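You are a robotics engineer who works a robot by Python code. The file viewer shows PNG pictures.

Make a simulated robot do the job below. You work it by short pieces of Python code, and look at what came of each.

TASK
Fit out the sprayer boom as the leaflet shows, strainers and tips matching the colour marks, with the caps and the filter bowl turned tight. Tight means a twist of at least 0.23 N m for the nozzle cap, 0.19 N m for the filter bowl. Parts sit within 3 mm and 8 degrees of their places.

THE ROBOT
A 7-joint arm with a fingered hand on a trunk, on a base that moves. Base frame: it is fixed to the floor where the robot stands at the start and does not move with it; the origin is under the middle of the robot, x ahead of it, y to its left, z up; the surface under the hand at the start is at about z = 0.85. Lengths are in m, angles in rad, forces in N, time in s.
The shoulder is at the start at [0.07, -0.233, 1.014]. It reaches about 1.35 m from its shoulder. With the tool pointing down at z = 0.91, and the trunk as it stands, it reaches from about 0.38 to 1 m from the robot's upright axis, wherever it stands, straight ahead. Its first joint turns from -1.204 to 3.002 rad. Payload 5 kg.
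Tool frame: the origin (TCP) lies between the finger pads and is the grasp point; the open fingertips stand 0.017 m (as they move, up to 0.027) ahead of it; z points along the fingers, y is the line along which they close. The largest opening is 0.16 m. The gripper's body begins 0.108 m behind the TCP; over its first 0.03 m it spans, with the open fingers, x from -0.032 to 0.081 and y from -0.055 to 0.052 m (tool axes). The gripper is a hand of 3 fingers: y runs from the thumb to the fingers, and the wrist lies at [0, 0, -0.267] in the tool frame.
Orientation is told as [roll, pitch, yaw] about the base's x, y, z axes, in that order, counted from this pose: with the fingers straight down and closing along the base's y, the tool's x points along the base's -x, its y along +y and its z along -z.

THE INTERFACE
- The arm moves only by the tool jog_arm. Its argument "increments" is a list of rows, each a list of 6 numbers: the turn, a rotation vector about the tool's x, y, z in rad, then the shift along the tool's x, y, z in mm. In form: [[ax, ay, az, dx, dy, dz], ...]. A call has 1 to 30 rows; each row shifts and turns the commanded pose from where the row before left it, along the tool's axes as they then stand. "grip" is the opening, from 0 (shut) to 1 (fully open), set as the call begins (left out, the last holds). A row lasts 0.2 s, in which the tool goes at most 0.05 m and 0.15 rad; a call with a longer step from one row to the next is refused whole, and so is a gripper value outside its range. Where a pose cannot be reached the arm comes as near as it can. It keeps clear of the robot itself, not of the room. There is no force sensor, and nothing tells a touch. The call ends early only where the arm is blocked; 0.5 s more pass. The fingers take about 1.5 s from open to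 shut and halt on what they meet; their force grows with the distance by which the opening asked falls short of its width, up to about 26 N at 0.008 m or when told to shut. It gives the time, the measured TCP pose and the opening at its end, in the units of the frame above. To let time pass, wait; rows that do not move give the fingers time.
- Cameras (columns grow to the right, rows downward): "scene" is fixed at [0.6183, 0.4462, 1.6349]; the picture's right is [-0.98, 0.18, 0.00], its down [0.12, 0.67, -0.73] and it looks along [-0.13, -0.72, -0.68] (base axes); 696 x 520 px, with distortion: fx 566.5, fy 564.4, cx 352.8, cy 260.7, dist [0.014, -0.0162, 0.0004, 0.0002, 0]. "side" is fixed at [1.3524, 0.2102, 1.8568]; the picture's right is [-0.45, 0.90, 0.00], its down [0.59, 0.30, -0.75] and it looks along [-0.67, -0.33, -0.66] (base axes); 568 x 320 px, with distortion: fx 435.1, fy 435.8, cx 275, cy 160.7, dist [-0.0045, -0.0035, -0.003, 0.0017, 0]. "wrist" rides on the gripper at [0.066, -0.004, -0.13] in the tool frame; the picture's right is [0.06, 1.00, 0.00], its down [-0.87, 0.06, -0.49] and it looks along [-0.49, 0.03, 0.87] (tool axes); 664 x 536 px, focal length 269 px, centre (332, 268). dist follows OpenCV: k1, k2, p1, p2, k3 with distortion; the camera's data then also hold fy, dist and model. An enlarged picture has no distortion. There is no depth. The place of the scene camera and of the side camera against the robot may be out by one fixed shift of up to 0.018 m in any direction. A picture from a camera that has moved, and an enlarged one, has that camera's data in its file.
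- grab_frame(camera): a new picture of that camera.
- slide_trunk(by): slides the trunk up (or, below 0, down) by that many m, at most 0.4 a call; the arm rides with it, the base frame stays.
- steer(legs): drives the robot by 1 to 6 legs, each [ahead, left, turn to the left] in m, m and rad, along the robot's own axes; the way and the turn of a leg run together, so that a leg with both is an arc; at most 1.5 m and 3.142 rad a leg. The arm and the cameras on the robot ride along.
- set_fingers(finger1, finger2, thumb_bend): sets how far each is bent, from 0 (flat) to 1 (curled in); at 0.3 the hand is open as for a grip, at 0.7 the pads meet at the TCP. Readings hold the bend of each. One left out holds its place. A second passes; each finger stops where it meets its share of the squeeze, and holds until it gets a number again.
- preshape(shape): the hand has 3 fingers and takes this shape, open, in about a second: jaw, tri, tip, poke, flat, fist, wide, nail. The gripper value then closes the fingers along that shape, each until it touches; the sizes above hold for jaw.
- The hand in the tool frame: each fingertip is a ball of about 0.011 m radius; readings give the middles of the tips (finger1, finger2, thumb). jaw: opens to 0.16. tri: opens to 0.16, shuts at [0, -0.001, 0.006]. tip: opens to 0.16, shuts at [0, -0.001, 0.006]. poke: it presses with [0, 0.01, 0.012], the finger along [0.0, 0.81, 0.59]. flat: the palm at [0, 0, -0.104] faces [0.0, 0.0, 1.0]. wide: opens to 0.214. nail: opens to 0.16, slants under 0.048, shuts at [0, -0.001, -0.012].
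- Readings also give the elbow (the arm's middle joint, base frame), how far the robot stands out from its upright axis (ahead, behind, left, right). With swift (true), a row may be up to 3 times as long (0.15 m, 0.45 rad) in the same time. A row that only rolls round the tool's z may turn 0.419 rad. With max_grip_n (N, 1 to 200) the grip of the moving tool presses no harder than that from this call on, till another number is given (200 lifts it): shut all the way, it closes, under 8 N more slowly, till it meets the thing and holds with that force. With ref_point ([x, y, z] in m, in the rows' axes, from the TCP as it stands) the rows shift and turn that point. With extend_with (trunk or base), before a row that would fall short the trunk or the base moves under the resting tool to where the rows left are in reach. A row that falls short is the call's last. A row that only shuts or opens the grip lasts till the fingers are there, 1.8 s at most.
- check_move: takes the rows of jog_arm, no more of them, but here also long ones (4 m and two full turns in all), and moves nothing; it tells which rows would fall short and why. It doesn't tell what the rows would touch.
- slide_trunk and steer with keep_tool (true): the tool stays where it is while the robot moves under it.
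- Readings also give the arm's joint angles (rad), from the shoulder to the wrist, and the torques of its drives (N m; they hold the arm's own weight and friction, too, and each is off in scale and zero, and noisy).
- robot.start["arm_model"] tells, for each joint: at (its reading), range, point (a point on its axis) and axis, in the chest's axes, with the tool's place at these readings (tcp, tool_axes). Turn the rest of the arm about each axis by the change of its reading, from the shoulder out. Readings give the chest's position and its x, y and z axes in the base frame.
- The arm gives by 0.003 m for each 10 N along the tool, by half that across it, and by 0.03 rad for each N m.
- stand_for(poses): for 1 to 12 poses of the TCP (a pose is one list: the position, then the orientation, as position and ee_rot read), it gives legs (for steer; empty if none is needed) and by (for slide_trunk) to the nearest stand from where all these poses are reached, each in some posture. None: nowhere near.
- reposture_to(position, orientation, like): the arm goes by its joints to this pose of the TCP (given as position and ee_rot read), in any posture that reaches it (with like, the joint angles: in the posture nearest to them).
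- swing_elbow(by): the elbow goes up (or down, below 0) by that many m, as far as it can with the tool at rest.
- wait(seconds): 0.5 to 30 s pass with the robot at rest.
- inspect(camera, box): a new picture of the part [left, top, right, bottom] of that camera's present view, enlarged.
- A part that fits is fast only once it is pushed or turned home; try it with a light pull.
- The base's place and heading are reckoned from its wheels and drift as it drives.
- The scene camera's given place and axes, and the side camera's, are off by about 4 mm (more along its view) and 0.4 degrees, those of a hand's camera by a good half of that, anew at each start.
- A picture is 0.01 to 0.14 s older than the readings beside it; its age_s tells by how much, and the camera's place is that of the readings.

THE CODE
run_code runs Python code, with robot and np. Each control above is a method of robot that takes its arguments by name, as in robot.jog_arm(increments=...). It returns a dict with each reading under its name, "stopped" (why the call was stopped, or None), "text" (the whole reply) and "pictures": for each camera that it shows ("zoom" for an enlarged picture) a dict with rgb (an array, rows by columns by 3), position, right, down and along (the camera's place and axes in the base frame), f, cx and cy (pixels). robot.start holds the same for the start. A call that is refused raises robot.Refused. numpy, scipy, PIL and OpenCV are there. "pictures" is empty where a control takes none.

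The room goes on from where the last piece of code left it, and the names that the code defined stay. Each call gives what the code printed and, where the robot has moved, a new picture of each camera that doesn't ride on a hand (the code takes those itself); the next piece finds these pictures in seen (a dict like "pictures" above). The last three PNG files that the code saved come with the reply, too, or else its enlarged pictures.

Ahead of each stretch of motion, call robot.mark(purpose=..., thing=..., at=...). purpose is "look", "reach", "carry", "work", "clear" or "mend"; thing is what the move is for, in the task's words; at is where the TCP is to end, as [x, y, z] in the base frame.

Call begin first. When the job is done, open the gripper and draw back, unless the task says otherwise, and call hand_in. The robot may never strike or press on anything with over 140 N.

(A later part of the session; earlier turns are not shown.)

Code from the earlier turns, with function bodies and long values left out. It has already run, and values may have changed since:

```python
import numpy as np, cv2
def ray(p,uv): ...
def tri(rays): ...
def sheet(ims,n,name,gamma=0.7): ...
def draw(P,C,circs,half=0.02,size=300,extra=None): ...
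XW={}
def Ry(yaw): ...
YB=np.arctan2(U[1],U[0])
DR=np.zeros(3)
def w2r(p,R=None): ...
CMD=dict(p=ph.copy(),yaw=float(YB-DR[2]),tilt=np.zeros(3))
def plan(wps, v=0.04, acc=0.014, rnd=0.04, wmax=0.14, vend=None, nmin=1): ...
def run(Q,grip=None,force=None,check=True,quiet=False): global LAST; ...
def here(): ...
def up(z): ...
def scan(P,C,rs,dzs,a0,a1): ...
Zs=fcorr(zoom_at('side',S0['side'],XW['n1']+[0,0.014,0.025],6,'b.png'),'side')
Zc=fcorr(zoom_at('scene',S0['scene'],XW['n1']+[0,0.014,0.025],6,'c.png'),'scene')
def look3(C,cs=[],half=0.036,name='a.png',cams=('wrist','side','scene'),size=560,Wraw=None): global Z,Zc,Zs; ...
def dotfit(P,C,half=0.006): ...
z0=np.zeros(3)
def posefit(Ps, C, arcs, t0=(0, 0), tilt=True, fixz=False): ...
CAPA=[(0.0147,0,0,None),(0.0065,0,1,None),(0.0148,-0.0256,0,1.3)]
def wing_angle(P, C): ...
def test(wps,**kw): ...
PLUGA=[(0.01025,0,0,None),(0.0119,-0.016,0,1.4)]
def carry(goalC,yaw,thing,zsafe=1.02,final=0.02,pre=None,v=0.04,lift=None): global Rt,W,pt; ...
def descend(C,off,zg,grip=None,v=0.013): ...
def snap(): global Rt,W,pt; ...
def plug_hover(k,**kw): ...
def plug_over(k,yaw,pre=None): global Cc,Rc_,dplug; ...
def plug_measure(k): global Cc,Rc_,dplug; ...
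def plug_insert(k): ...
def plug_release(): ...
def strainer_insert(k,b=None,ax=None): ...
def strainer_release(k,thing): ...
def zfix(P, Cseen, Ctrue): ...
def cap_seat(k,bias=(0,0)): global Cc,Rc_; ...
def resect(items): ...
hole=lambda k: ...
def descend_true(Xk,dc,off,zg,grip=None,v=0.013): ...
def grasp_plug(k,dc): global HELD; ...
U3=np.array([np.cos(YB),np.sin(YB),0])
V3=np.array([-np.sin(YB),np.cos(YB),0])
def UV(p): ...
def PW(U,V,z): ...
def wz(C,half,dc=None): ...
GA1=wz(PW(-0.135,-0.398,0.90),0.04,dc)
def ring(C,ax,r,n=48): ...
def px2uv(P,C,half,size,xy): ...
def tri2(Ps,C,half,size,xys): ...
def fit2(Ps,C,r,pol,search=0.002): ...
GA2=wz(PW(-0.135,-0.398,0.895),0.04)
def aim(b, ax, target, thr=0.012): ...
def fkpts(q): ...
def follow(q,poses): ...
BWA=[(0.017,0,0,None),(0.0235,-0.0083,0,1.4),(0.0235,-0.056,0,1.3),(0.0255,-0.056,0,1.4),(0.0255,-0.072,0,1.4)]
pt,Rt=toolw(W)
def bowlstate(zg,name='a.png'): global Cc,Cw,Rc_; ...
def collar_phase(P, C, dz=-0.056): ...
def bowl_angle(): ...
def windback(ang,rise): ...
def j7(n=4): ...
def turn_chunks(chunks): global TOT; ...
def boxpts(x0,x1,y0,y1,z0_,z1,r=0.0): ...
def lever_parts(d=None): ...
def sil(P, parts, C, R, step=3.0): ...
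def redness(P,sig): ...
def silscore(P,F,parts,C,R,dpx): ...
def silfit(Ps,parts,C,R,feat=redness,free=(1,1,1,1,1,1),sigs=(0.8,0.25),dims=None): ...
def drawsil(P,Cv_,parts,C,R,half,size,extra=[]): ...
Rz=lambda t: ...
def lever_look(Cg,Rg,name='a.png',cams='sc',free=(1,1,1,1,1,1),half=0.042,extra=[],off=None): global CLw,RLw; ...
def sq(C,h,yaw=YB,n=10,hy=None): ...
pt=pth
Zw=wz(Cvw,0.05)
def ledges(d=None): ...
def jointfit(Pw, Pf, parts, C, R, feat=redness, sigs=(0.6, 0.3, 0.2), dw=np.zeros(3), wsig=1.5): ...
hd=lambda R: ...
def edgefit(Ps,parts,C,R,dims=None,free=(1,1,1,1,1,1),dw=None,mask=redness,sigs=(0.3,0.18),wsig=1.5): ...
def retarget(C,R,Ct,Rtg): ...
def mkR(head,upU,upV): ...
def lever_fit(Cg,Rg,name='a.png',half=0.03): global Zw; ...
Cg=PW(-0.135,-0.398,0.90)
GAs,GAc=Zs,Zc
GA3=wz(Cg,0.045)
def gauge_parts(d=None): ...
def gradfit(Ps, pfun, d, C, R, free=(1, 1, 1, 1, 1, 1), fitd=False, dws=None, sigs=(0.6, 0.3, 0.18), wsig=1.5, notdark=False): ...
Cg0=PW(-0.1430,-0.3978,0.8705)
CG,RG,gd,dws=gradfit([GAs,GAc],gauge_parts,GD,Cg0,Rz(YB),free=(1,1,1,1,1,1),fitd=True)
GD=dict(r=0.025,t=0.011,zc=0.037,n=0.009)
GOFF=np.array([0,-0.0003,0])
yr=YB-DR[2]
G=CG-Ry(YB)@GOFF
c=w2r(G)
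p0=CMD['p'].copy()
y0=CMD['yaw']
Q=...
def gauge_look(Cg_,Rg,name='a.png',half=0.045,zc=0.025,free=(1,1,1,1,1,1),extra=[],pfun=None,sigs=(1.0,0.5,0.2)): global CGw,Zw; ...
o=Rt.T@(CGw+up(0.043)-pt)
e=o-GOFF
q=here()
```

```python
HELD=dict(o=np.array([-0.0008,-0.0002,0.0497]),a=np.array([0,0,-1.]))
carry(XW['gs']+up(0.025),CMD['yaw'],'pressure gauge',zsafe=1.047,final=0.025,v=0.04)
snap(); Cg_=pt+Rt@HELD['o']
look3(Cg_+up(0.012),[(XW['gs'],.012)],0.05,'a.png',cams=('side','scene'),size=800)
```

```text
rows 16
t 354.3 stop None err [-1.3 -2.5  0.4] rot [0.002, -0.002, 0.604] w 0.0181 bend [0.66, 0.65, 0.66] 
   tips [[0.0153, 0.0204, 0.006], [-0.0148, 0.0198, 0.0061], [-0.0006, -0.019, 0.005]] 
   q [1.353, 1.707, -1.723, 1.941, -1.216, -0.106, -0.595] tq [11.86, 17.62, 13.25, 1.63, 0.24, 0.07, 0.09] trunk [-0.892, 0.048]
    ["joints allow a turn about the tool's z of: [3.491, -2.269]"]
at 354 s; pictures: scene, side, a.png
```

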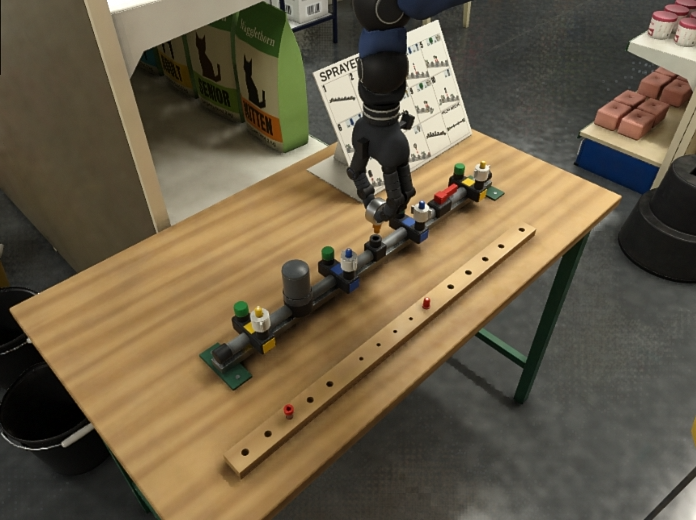

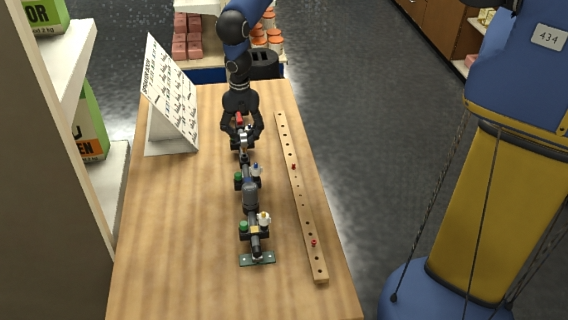

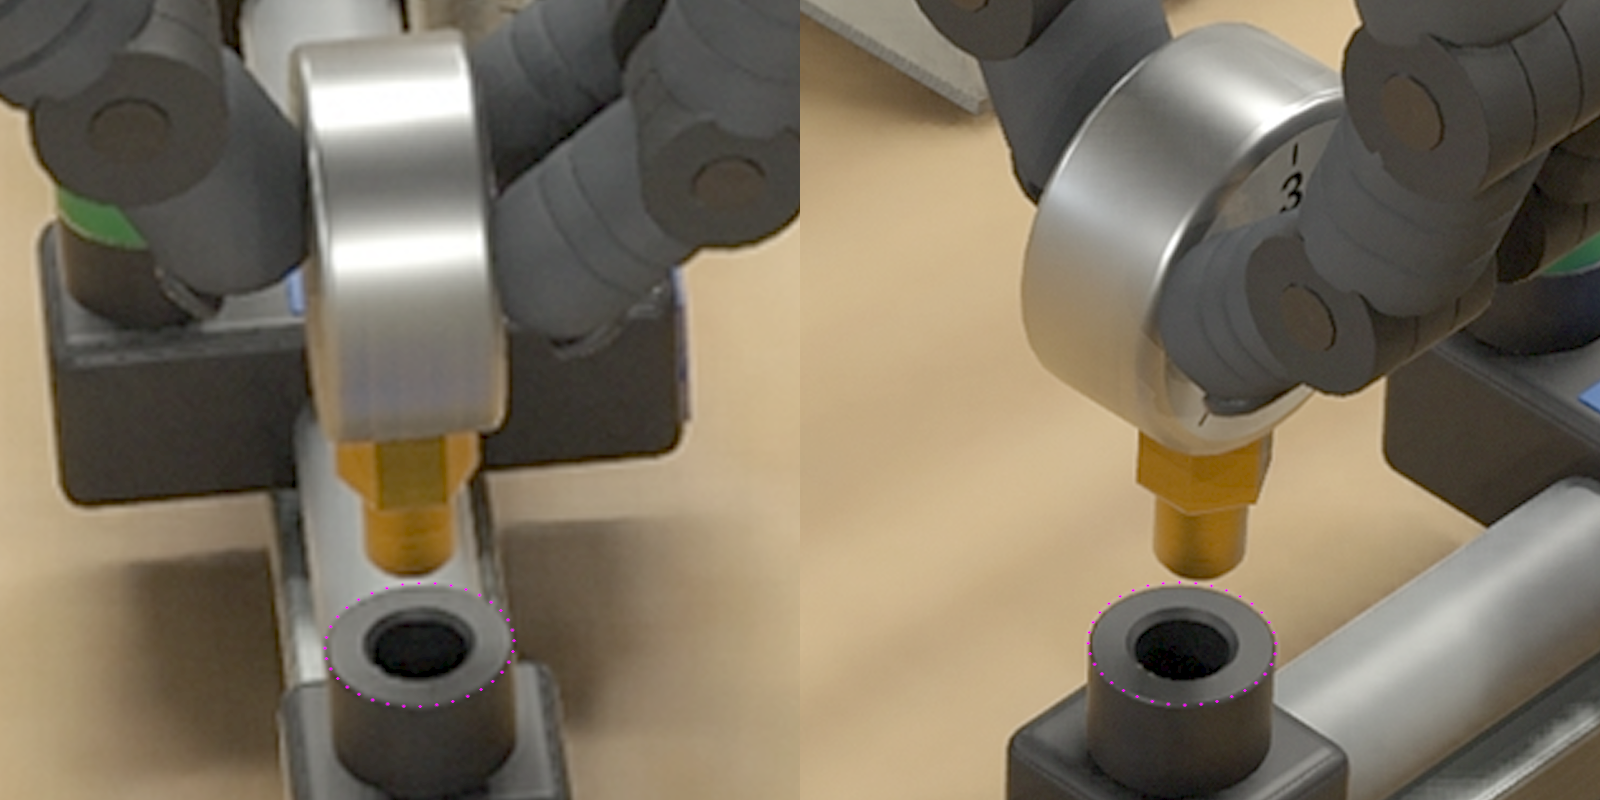

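```python
def gauge_full(d=None):
    d=d or GD; th=np.linspace(0,2*np.pi,32,endpoint=False); Ls=d.get('L',0.014)
    S_=np.vstack([np.c_[r*np.cos(th),r*np.sin(th),np.full(32,zz)] for r,zz in ((0.0057,0.001),(0.0057,-Ls+0.002),(0.0042,-Ls))])
    return gauge_parts(d)+[S_]
gs=XW['gs']
n0,e=tri2((Zs,Zc),Cg_+up(0.012),0.05,800,[(409,476),(403,476)]); print(np.round(UV(n0-gs)*1000,1),e)
GF=dict(GD,L=0.014)
c_,r_,gd,_=gradfit([Zs,Zc],gauge_full,GF,n0,Rz(YB),sigs=(0.8,0.4,0.2))
c_,r_,gd,_=gradfit([Zs,Zc],gauge_full,GF,c_,r_,fitd=True,sigs=(0.3,0.18))
print('nut',np.round(UV(c_-gs)*1000,1),'end',np.round(UV(c_-r_[:,2]*gd['L']-gs)*1000,1),hd(r_),np.round([r_[:,2]@U3,r_[:,2]@V3],3),gd)
sheet([drawsil(P,Cg_+up(0.018),gauge_full(gd),c_,r_,0.048,950,[(gs-up(.0003),.0119),(gs-up(.0013),.006)]) for P in (Zs,Zc)],2,'a.png',0.7)
```

```text
[-2.8  0.  25.8] [0.00022126459804269768, 0.0002212645980428494]
nut [-3.2 -0.3 26.1] end [-2.8 -0.3 11.9] 359.67 [-0.028  0.   ] {'r': 0.02503, 't': 0.01066, 'zc': 0.03688, 'n': 0.00885, 'L': 0.0142}
at 354 s; pictures: a.png
```

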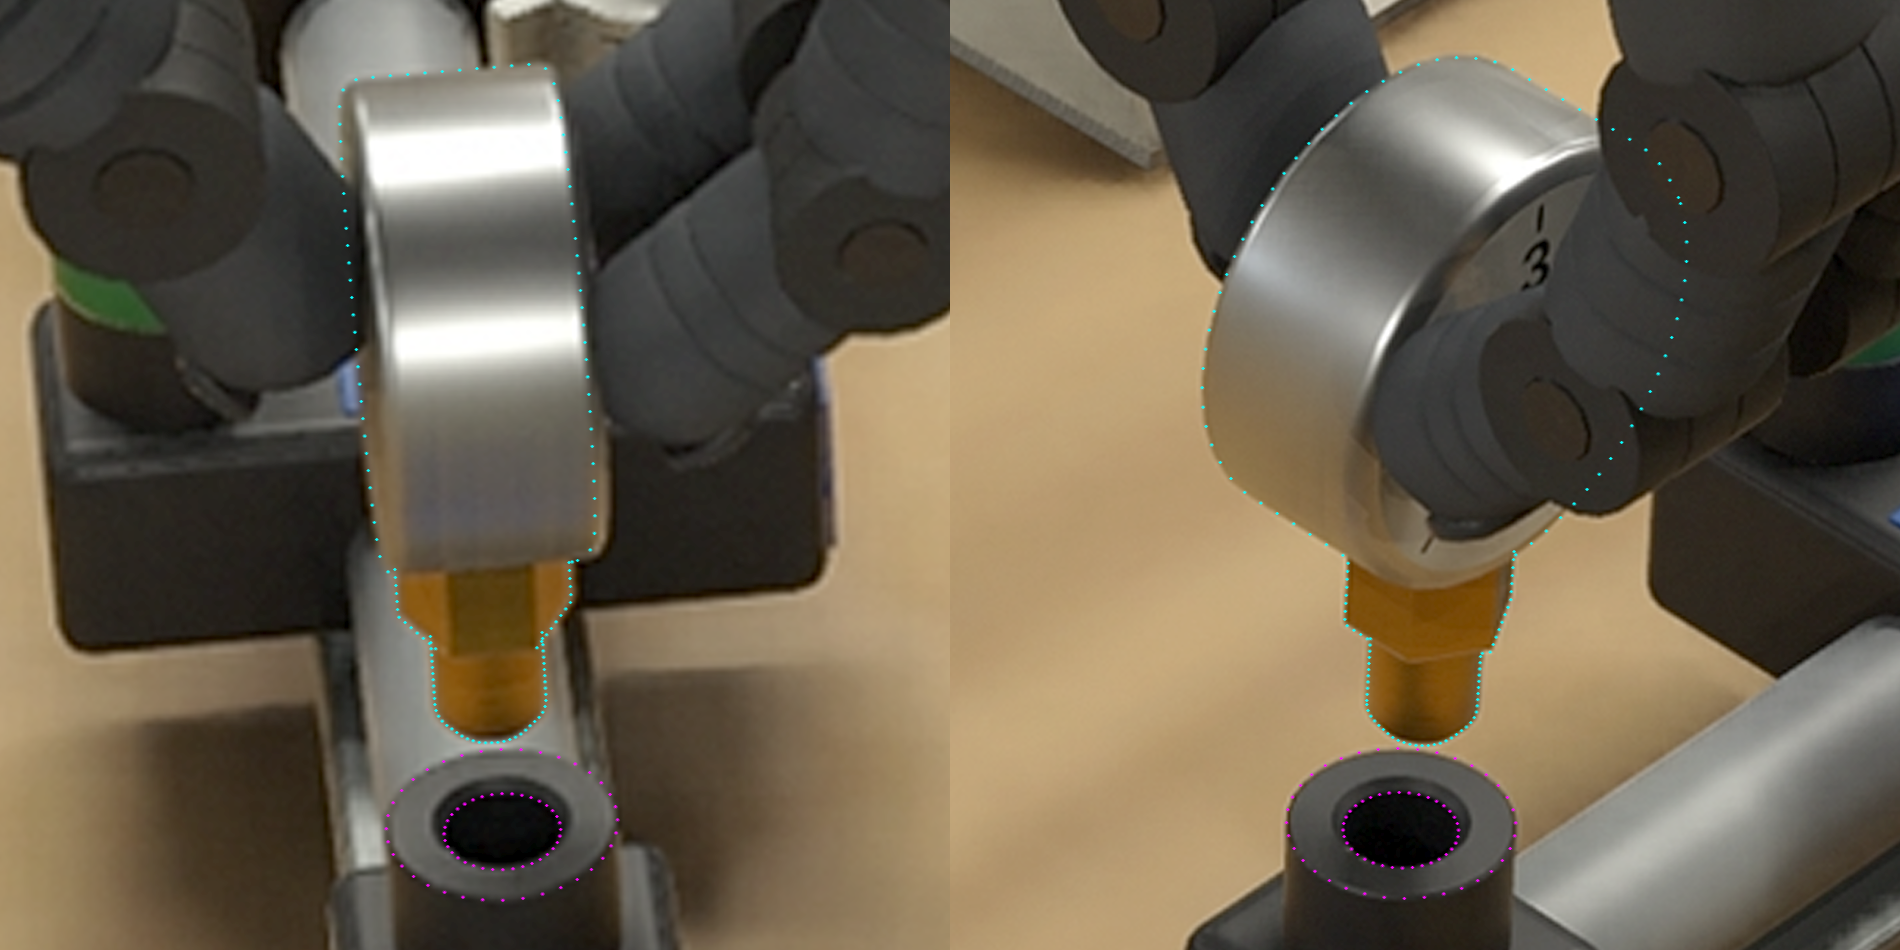

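```python
GF['L']=0.0142
Rn=mkR(0.0,-0.027,0.006); Cn=c_+V3*0.00005; RT=mkR(0,0,0)
p1,y1,t1=retarget(Cn,Rn,gs+up(0.018),RT); print(p1-CMD['p'],y1-CMD['yaw'],t1)
run(plan([(p1,y1,t1),(p1-up(0.0115),y1,t1)],v=0.005,acc=0.003,rnd=0.002,wmax=0.03))
def gauge_fit(Cg_,name='a.png',full=True):
    look3(Cg_+up(0.022),[],0.052,name,cams=('side','scene'))
    c_,r_,_,_=gradfit([Zs,Zc],gauge_parts,GD,Cg_,Rz(YB),sigs=(1.0,0.5,0.2))
    print('nut vs socket',np.round(UV(c_-gs)*1000,1),hd(r_),np.round([r_[:,2]@U3,r_[:,2]@V3],3))
    sheet([drawsil(P,Cg_+up(0.024),gauge_parts(GD),c_,r_,0.046,900,[(gs-up(.0003),.0119)]) for P in (Zs,Zc)],2,name,0.7); return c_,r_
c_,r_=gauge_fit(gs+up(0.0068))
```

```text
[ 0.0037  0.0025 -0.0082] -8.097789697492086e-05 [-0.0104  0.0256 -0.    ]
t 356.0 stop None err [-1.3 -1.7  0.3] rot [0.013, 0.026, 0.605] w 0.0181 bend [0.66, 0.65, 0.66] 
   tips [[0.0153, 0.0204, 0.006], [-0.0148, 0.0198, 0.0061], [-0.0006, -0.019, 0.005]] 
   q [1.328, 1.669, -1.735, 1.922, -1.208, -0.126, -0.578] tq [14.48, 19.52, 13.21, 2.08, -0.03, 0.09, 0.14] trunk [-0.899, 0.041]
    ["joints allow a turn about the tool's z of: [3.491, -2.269]"]
nut vs socket [0.9 0.9 8.1] 358.58 [0.008 0.008]
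at 356 s; pictures: scene, side, a.png
```

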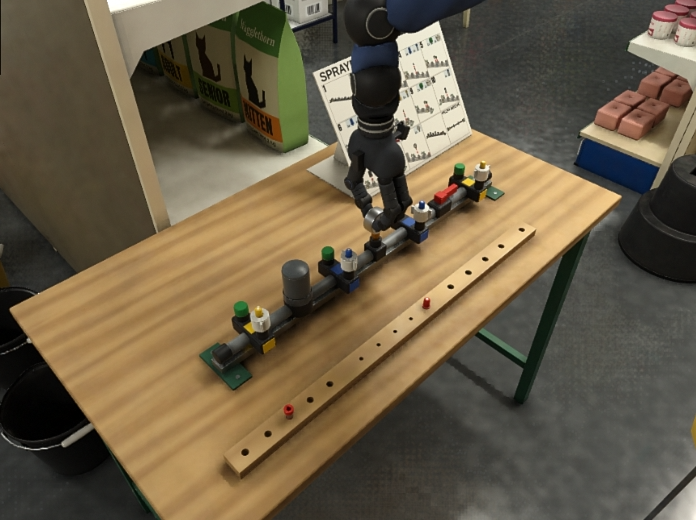

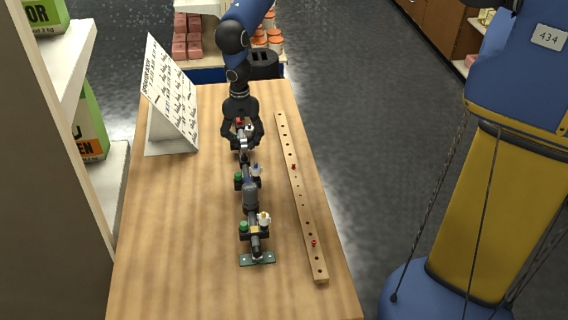

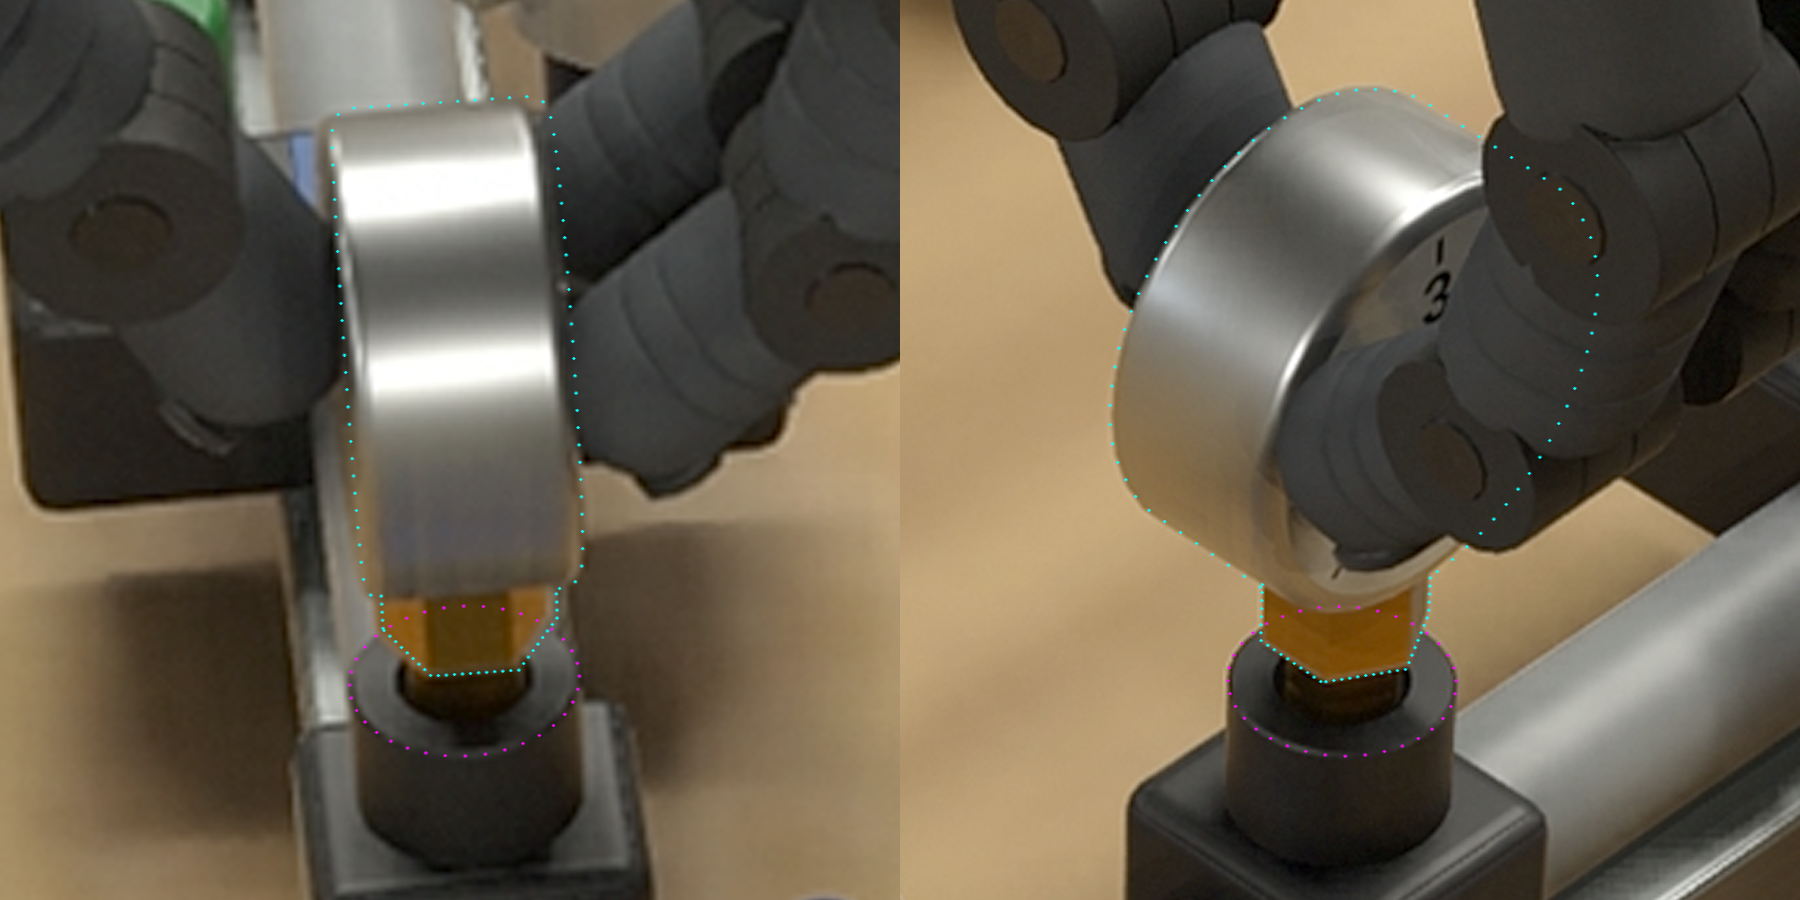

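```python
y=CMD['yaw']; seat=CMD['p']-up(0.008)+PW(-0.0005,-0.0004,0)
robot.mark(purpose='work',thing='pressure gauge',at=list(map(float,seat)))
run(plan([(seat+up(0.004),y),(seat-up(0.009),y)],v=0.003,acc=0.002,rnd=0.001),grip=0,force=22)
c_,r_=gauge_fit(gs+up(0.0005))
```

```text
t 357.5 stop None err [-2.9 -1.1 10.5] rot [0.01, 0.025, 0.606] w 0.0209 bend [0.66, 0.66, 0.66] 
   tips [[0.0148, 0.0192, 0.005], [-0.0147, 0.0202, 0.0052], [0.0002, -0.0181, 0.0045]] 
   q [1.311, 1.66, -1.742, 1.904, -1.182, -0.124, -0.588] tq [4.11, 12.61, 5.19, 1.9, 1.18, 0.78, 0.09] trunk [-0.899, 0.041]
    ["joints allow a turn about the tool's z of: [3.491, -2.269]"]
nut vs socket [0.8 0.8 0.7] 357.99 [-0.012  0.003]
at 358 s; pictures: scene, side, a.png
```

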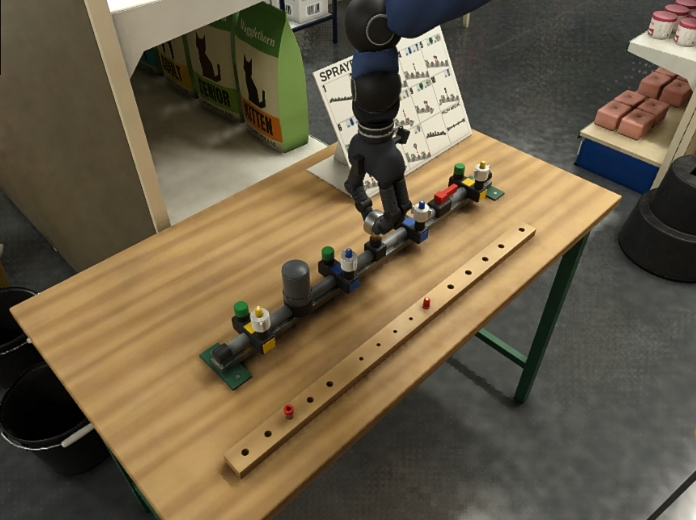

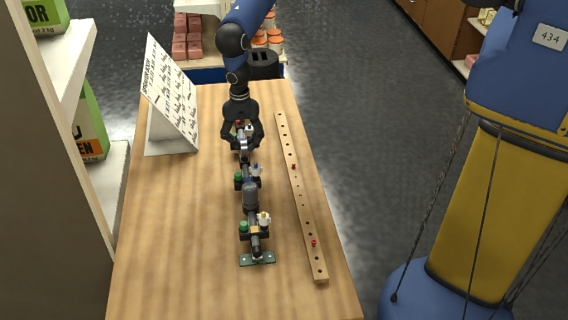

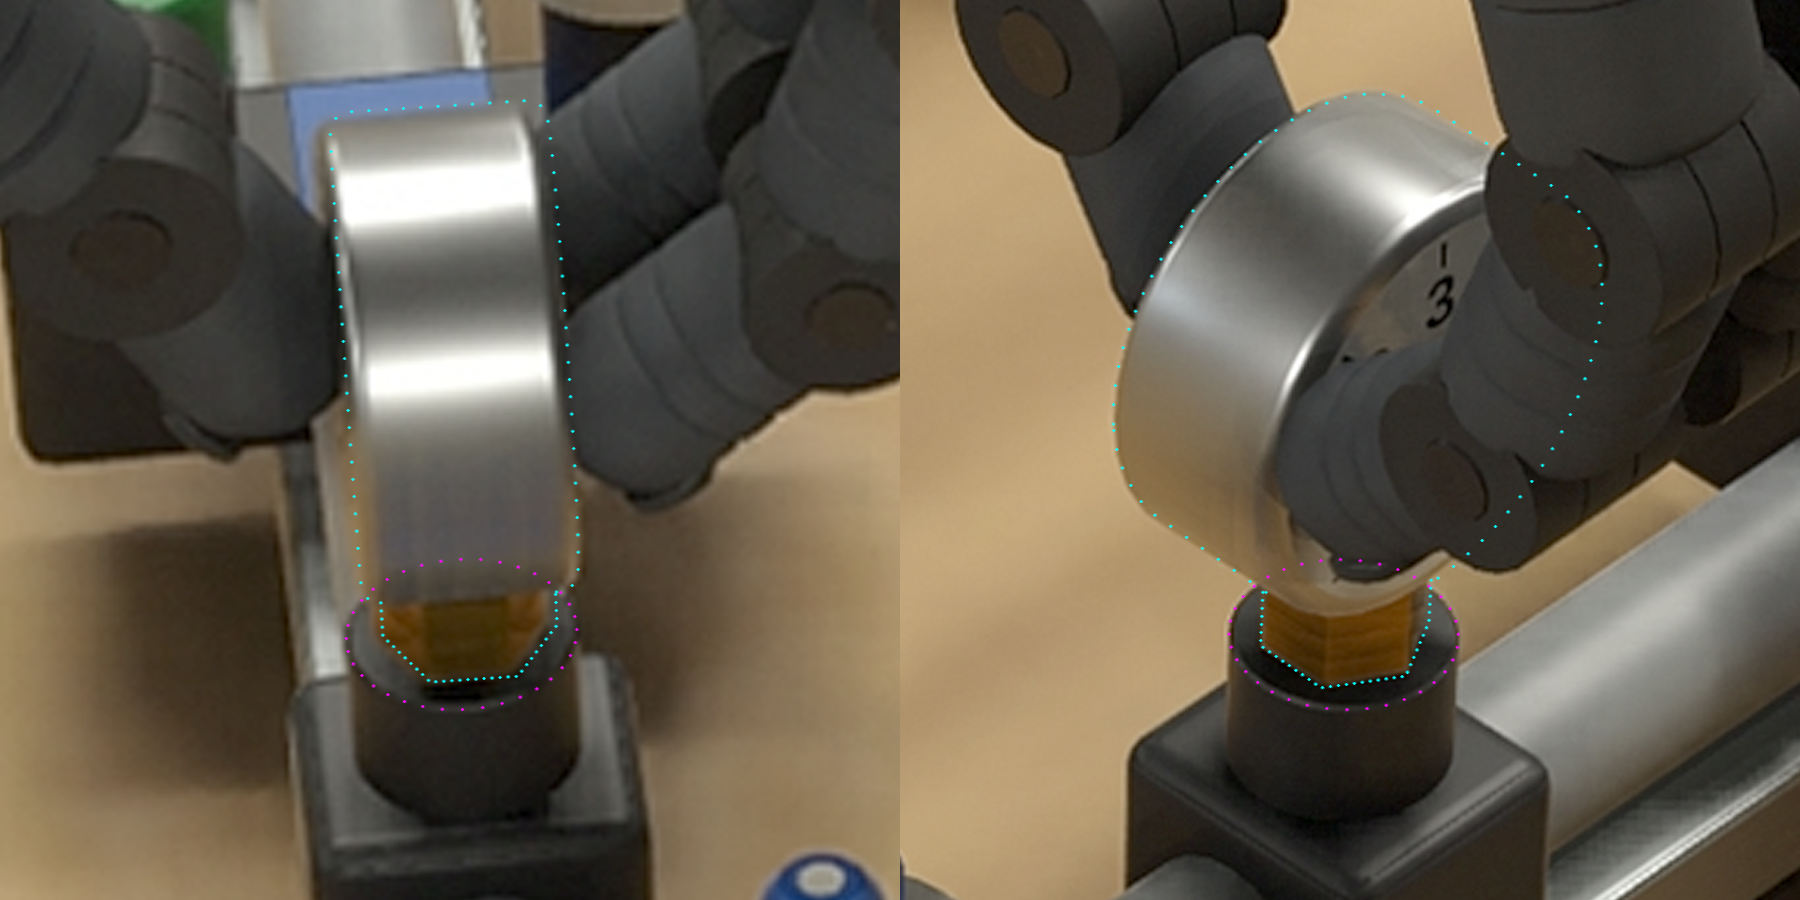

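```python
ims=[drawsil(P,gs+up(0.024),gauge_parts(GD),gs,RT,0.046,700) for P in (Zs,Zc)]; Zc_p,Zs_p=Zc,Zs
q=here(); Q=np.array([q,q,q]); Q[:,2]+=[0.004,0.008,0.0100]; run(Q)
look3(gs+up(0.0225),[],0.052,'a.png',cams=('side','scene'))
ims+=[drawsil(P,gs+up(0.024),gauge_parts(GD),gs,RT,0.046,700) for P in (Zs,Zc)]
sheet(ims,2,'a.png',0.7)
def shift_px(Pa,Pb,C,half):
    a_=draw(Pa,C,[],half,400).astype(np.float32).mean(2); b_=draw(Pb,C,[],half,400).astype(np.float32).mean(2)
    m=cv2.matchTemplate(b_,a_[120:280,120:280],cv2.TM_CCOEFF_NORMED); _,v,_,l=cv2.minMaxLoc(m); return (np.array(l)-120)*half*2000/400,round(v,2)
print(shift_px(Zc_p,Zc,gs+up(0.030)+U3*0.02,0.02),shift_px(Zs_p,Zs,gs+up(0.05),0.02))
```

```text
t 358.3 stop None err [-2.3 -2.   0.7] rot [0.015, 0.026, 0.605] w 0.0206 bend [0.66, 0.66, 0.66] 
   tips [[0.0149, 0.0193, 0.006], [-0.0147, 0.0202, 0.0052], [0.0002, -0.0181, 0.0045]] 
   q [1.311, 1.663, -1.735, 1.911, -1.192, -0.126, -0.583] tq [14.12, 19.52, 12.27, 3.31, 0.33, 0.34, 0.18] trunk [-0.899, 0.041]
    ["joints allow a turn about the tool's z of: [3.491, -2.269]"]
(array([0., 0.]), 1.0) (array([-0.1,  0. ]), 1.0)
at 358 s; pictures: scene, side, a.png
```

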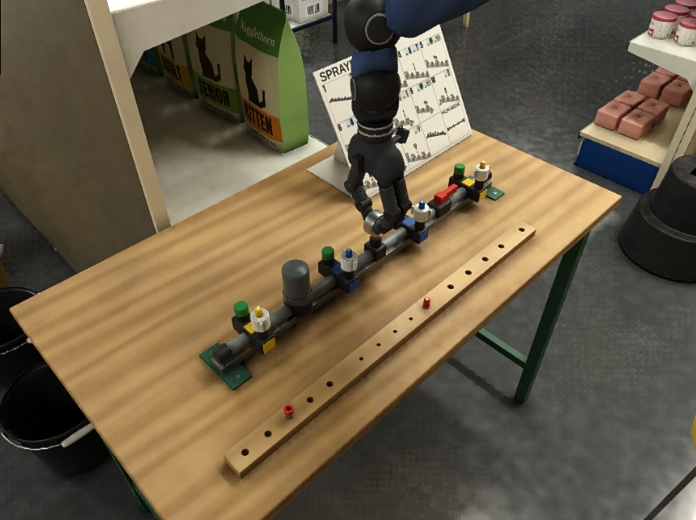

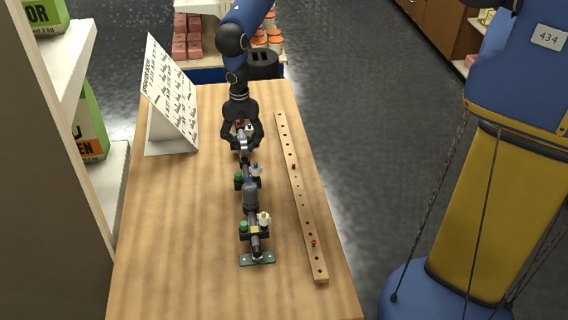

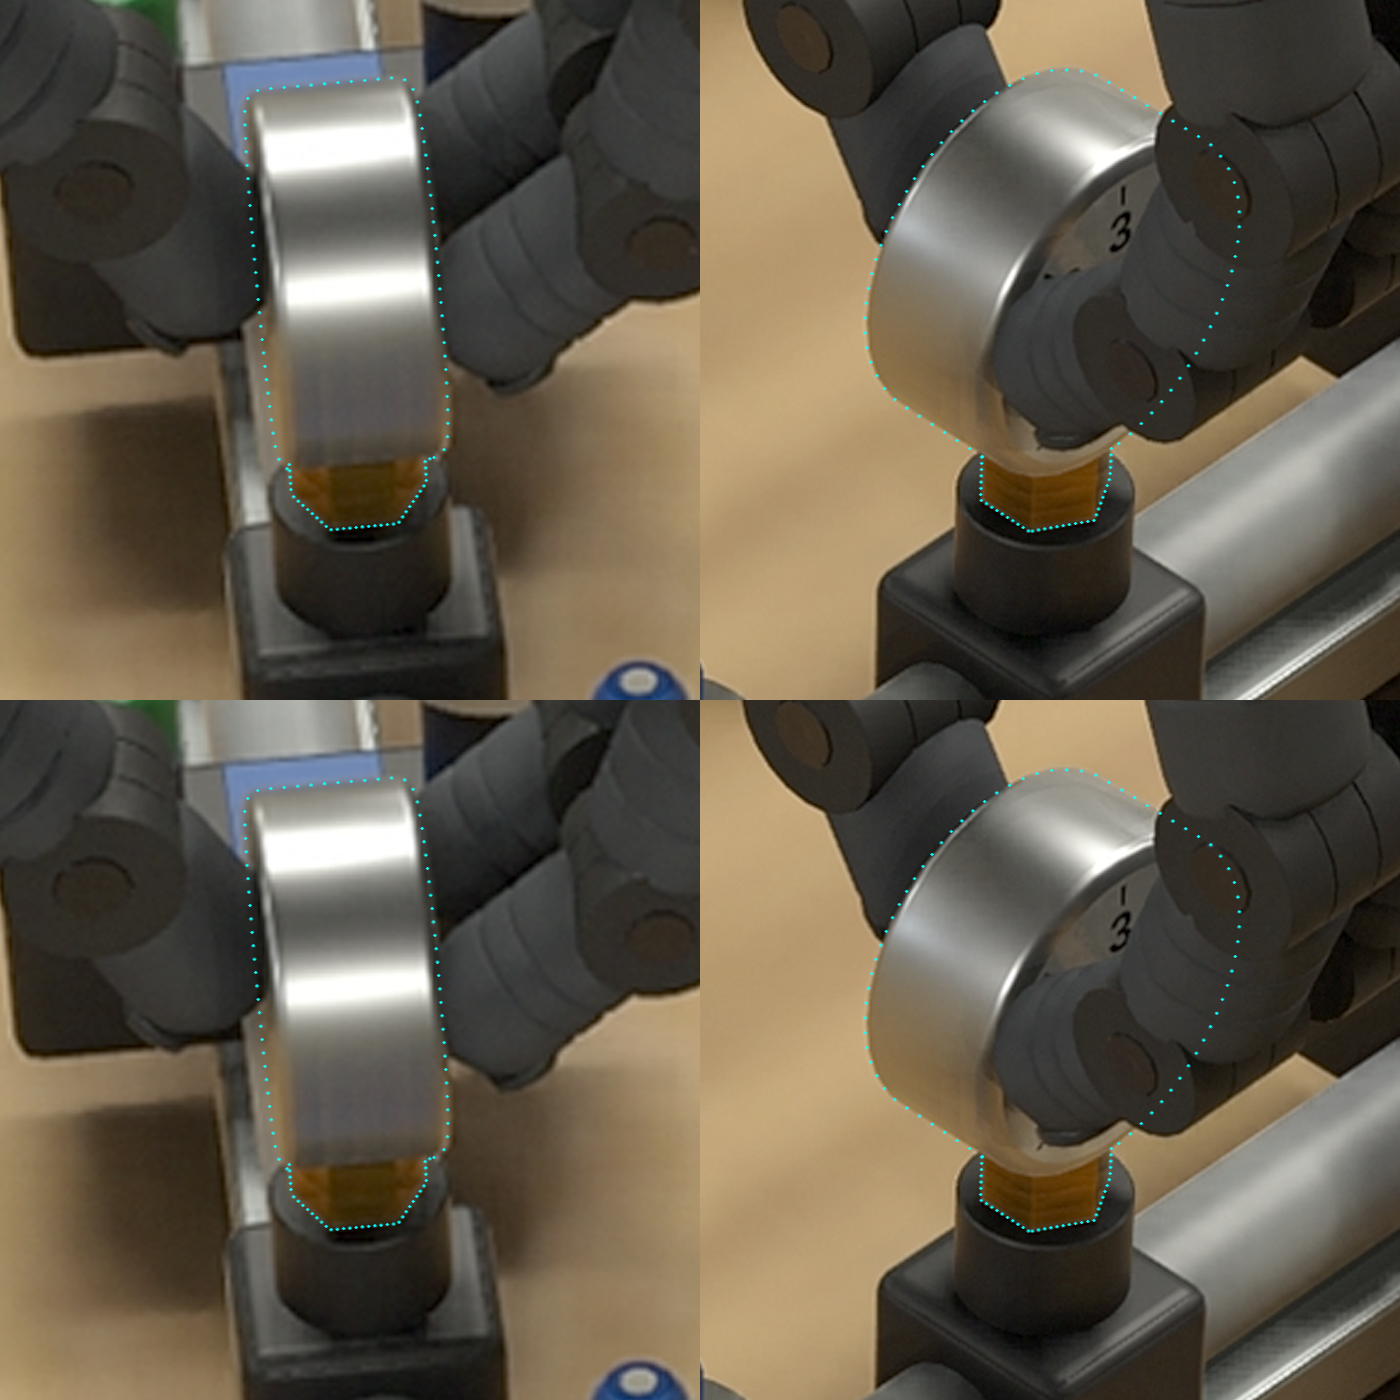

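```python
q=here(); q[2]+=0.0016; run(q)
look3(gs+up(0.0225),[],0.052,'a.png',cams=('side','scene'))
print(shift_px(Zc_p,Zc,gs+up(0.030)+U3*0.02,0.02),shift_px(Zs_p,Zs,gs+up(0.05),0.02))
sheet([drawsil(P,gs+up(0.024),gauge_parts(GD),gs,RT,0.046,600) for P in (Zs,Zc)],2,'a.png',0.7)
```

```text
t 358.7 stop None err [-2.4 -2.  -0.4] rot [0.015, 0.026, 0.605] w 0.0203 bend [0.66, 0.66, 0.66] 
   tips [[0.0149, 0.0193, 0.006], [-0.0147, 0.0202, 0.0052], [0.0, -0.0189, 0.0044]] 
   q [1.311, 1.665, -1.735, 1.913, -1.192, -0.126, -0.583] tq [15.75, 21.64, 13.73, 2.61, -0.5, -0.02, 0.21] trunk [-0.899, 0.041]
    ["joints allow a turn about the tool's z of: [3.491, -2.269]"]
(array([0.1, 0. ]), 1.0) (array([-0.1,  0. ]), 1.0)
at 359 s; pictures: scene, side, a.png
```

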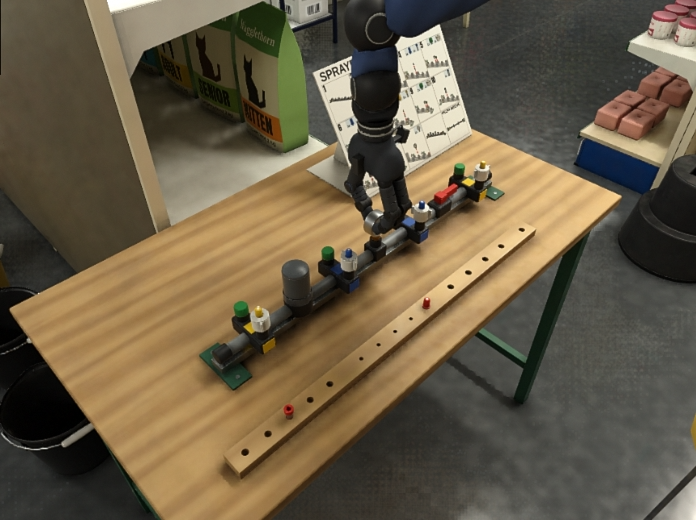

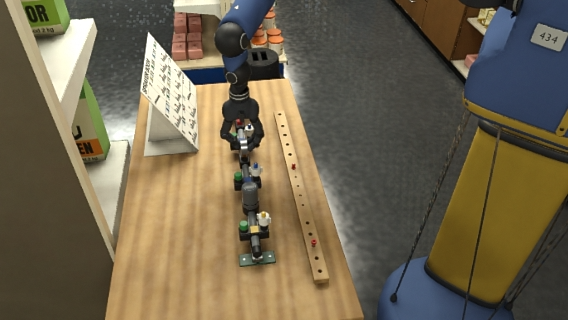

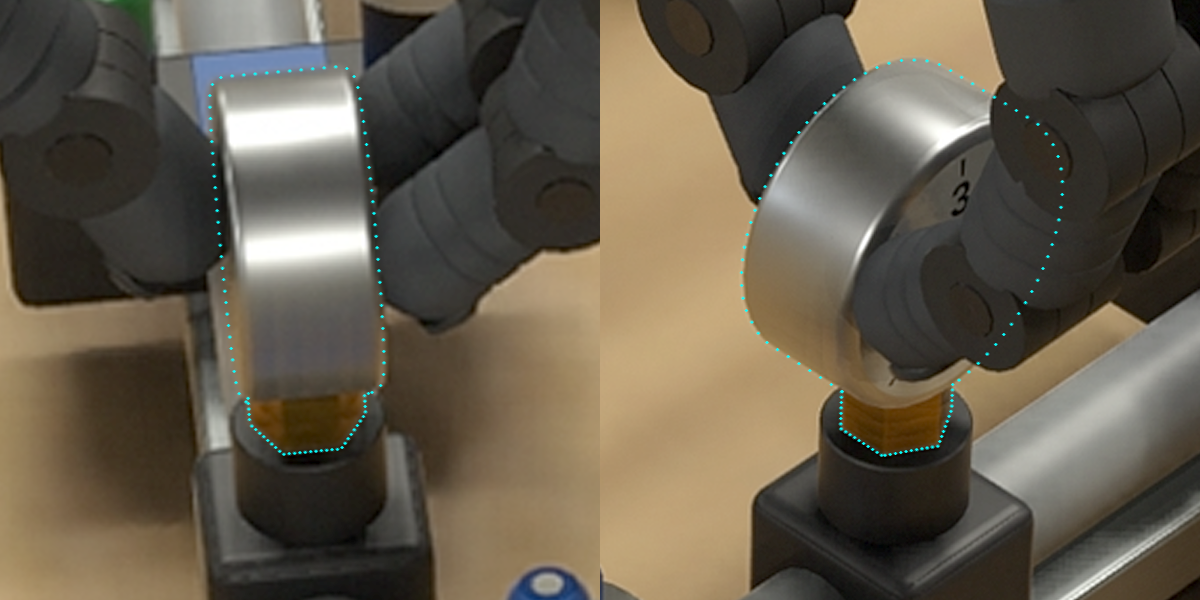

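```python
y=CMD['yaw']; p0=CMD['p'].copy(); best=None
for U_,V_,z_ in ((-0.05,-0.36,1.13),(-0.05,-0.38,1.10),(-0.08,-0.38,1.08),(0.0,-0.40,1.07)):
    w=[(np.r_[p0[:2],1.06],y,z0),(w2r(PW(U_,V_,z_)),y,z0)]; t=test(w,v=0.04,acc=0.012,rnd=0.03); print(U_,V_,z_,t)
    if 'every row' in t: best=w; break
robot.mark(purpose='clear',thing='pressure gauge',at=list(map(float,best[-1][0])))
Q=plan(best,v=0.04,acc=0.010,rnd=0.03); q=here()
run(np.vstack([q,q,q,Q]),grip=0.45)
```

```text
-0.05 -0.36 1.13 every row is in reach
t 364.1 stop None err [-0.5 -1.6 -0.5] rot [0.001, 0.003, 0.606] w 0.0717 bend [0.52, 0.52, 0.52] 
   tips [[0.0149, 0.0456, 0.0059], [-0.0149, 0.0471, 0.0059], [0.0001, -0.0479, 0.0049]] 
   q [1.18, 2.292, -1.513, 2.292, -1.227, 0.03, -0.796] tq [-18.12, 23.9, 10.82, -0.34, 0.18, -0.07, 0.12] trunk [-0.899, 0.041]
    ["joints allow a turn about the tool's z of: [3.84, -2.094]"]
at 364 s; pictures: scene, side
```

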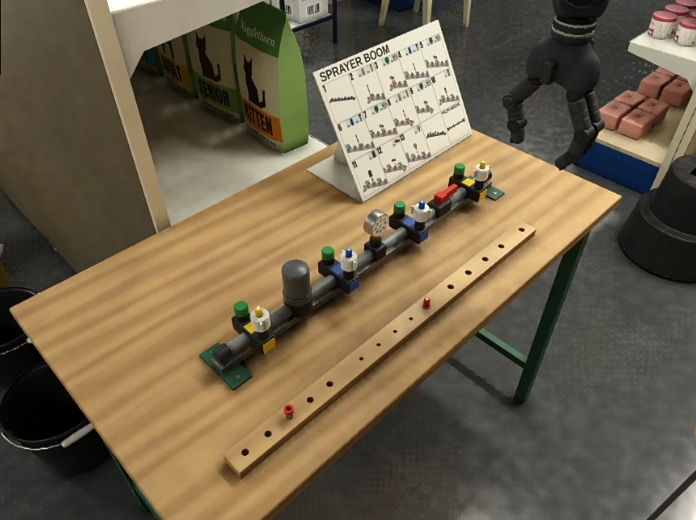

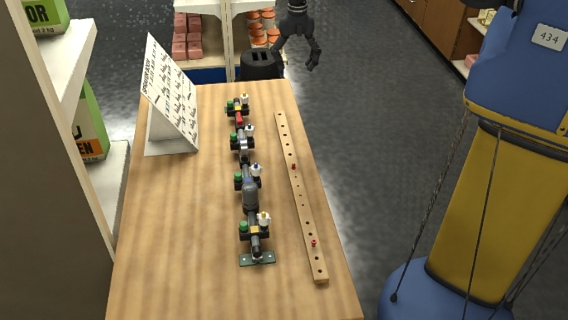

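```python
ims=[]
for k in '1234':
    n_,p_=XW['n'+k],XW['p'+k]; Cm=(n_+p_)/2+up(0.005)
    look3(Cm,[],0.06,'a.png',cams=('side','scene'))
    cc,_=posefit([Zs,Zc],n_+up(0.0135),CAPA,tilt=False); pp_,rr=posefit([Zs,Zc],p_+up(0.016),PLUGA,tilt=False)
    tt,e=tri([ray(P,dotfit(P,n_+up(0.029),0.005)) for P in (Zs,Zc)])
    print(k,'cap',np.round((cc-n_)*1000,1),'tip',np.round((tt-n_)*1000,1),'plug',np.round((pp_-p_)*1000,1),'wing',wing_angle(Zc,cc))
    ims.append(draw(Zc,Cm,[(n_+up(.0135),.0147),(p_+up(.016),.01025),(n_+up(.029),.0021)],0.055,480))
look3(XW['fh']+up(0.02),[],0.06,'a.png',cams=('side','scene')); cb,_=posefit([Zs,Zc],XW['fh']+up(0.0586),BWA,tilt=False); print('bowl',np.round((cb-XW['fh'])*1000,1),collar_phase(Zc,cb))
ims.append(draw(Zc,XW['fh']+up(0.02),[],0.06,480))
look3(gs+up(0.024),[],0.052,'a.png',cams=('side','scene')); c_,r_,_,_=gradfit([Zs,Zc],gauge_parts,GD,gs,RT,sigs=(0.3,0.2)); print('gauge',np.round(UV(c_-gs)*1000,1),hd(r_),np.round([r_[:,2]@U3,r_[:,2]@V3],3))
ims.append(drawsil(Zc,gs+up(0.024),gauge_parts(GD),gs,RT,0.05,480))
lv=XW['vs']-up(0.014); look3(lv-U3*0.02+up(0.008),[],0.045,'a.png',cams=('side','scene')); c_,r_=silfit([Zs,Zc],lever_parts(),lv,mkR(180,0,0),sigs=(0.4,0.2)); print('lever',np.round(UV(c_-lv)*1000,1),hd(r_),np.round([r_[:,2]@U3,r_[:,2]@V3],3))
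ims.append(drawsil(Zc,lv-U3*0.02+up(0.008),lever_parts(),lv,mkR(180,0,0),0.045,480))
sheet(ims,4,'a.png',0.7)
L1=robot.inspect(camera='scene',box=[380,85,480,160])['pictures']['zoom']['rgb']; L2=robot.inspect(camera='scene',box=[190,150,520,397])['pictures']['zoom']['rgb']
sheet([cv2.resize(np.asarray(L1),None,fx=2,fy=2,interpolation=cv2.INTER_CUBIC)],1,'b.png',0.9); sheet([cv2.resize(np.asarray(L2),None,fx=2,fy=2,interpolation=cv2.INTER_CUBIC)],1,'c.png',0.8)
```

```text
1 cap [ 0.1 -0.  13.8] tip [ 0.6  0.  28.6] plug [-0.1  0.1 15.9] wing 94.0
2 cap [-0.  -0.1 13.7] tip [-0.2 -0.1 28.7] plug [ 0.   0.1 15.8] wing 116.00000000000001
3 cap [-0.  -0.  13.7] tip [ 0.2  0.2 28.6] plug [-0.1 -0.2 15.7] wing 149.0
4 cap [-0.1 -0.1 13.6] tip [-0.4 -0.4 28.3] plug [ 0.1  0.  15.6] wing 19.5
bowl [-0.   0.  58.5] (8.5, np.float64(1.17))
gauge [0.3 0.3 0.2] 1.23 [-0.007 -0.006]
lever [-0.2 -0.3  0.2] 179.64 [0.028 0.031]
at 364 s; pictures: a.png, b.png, c.png
```

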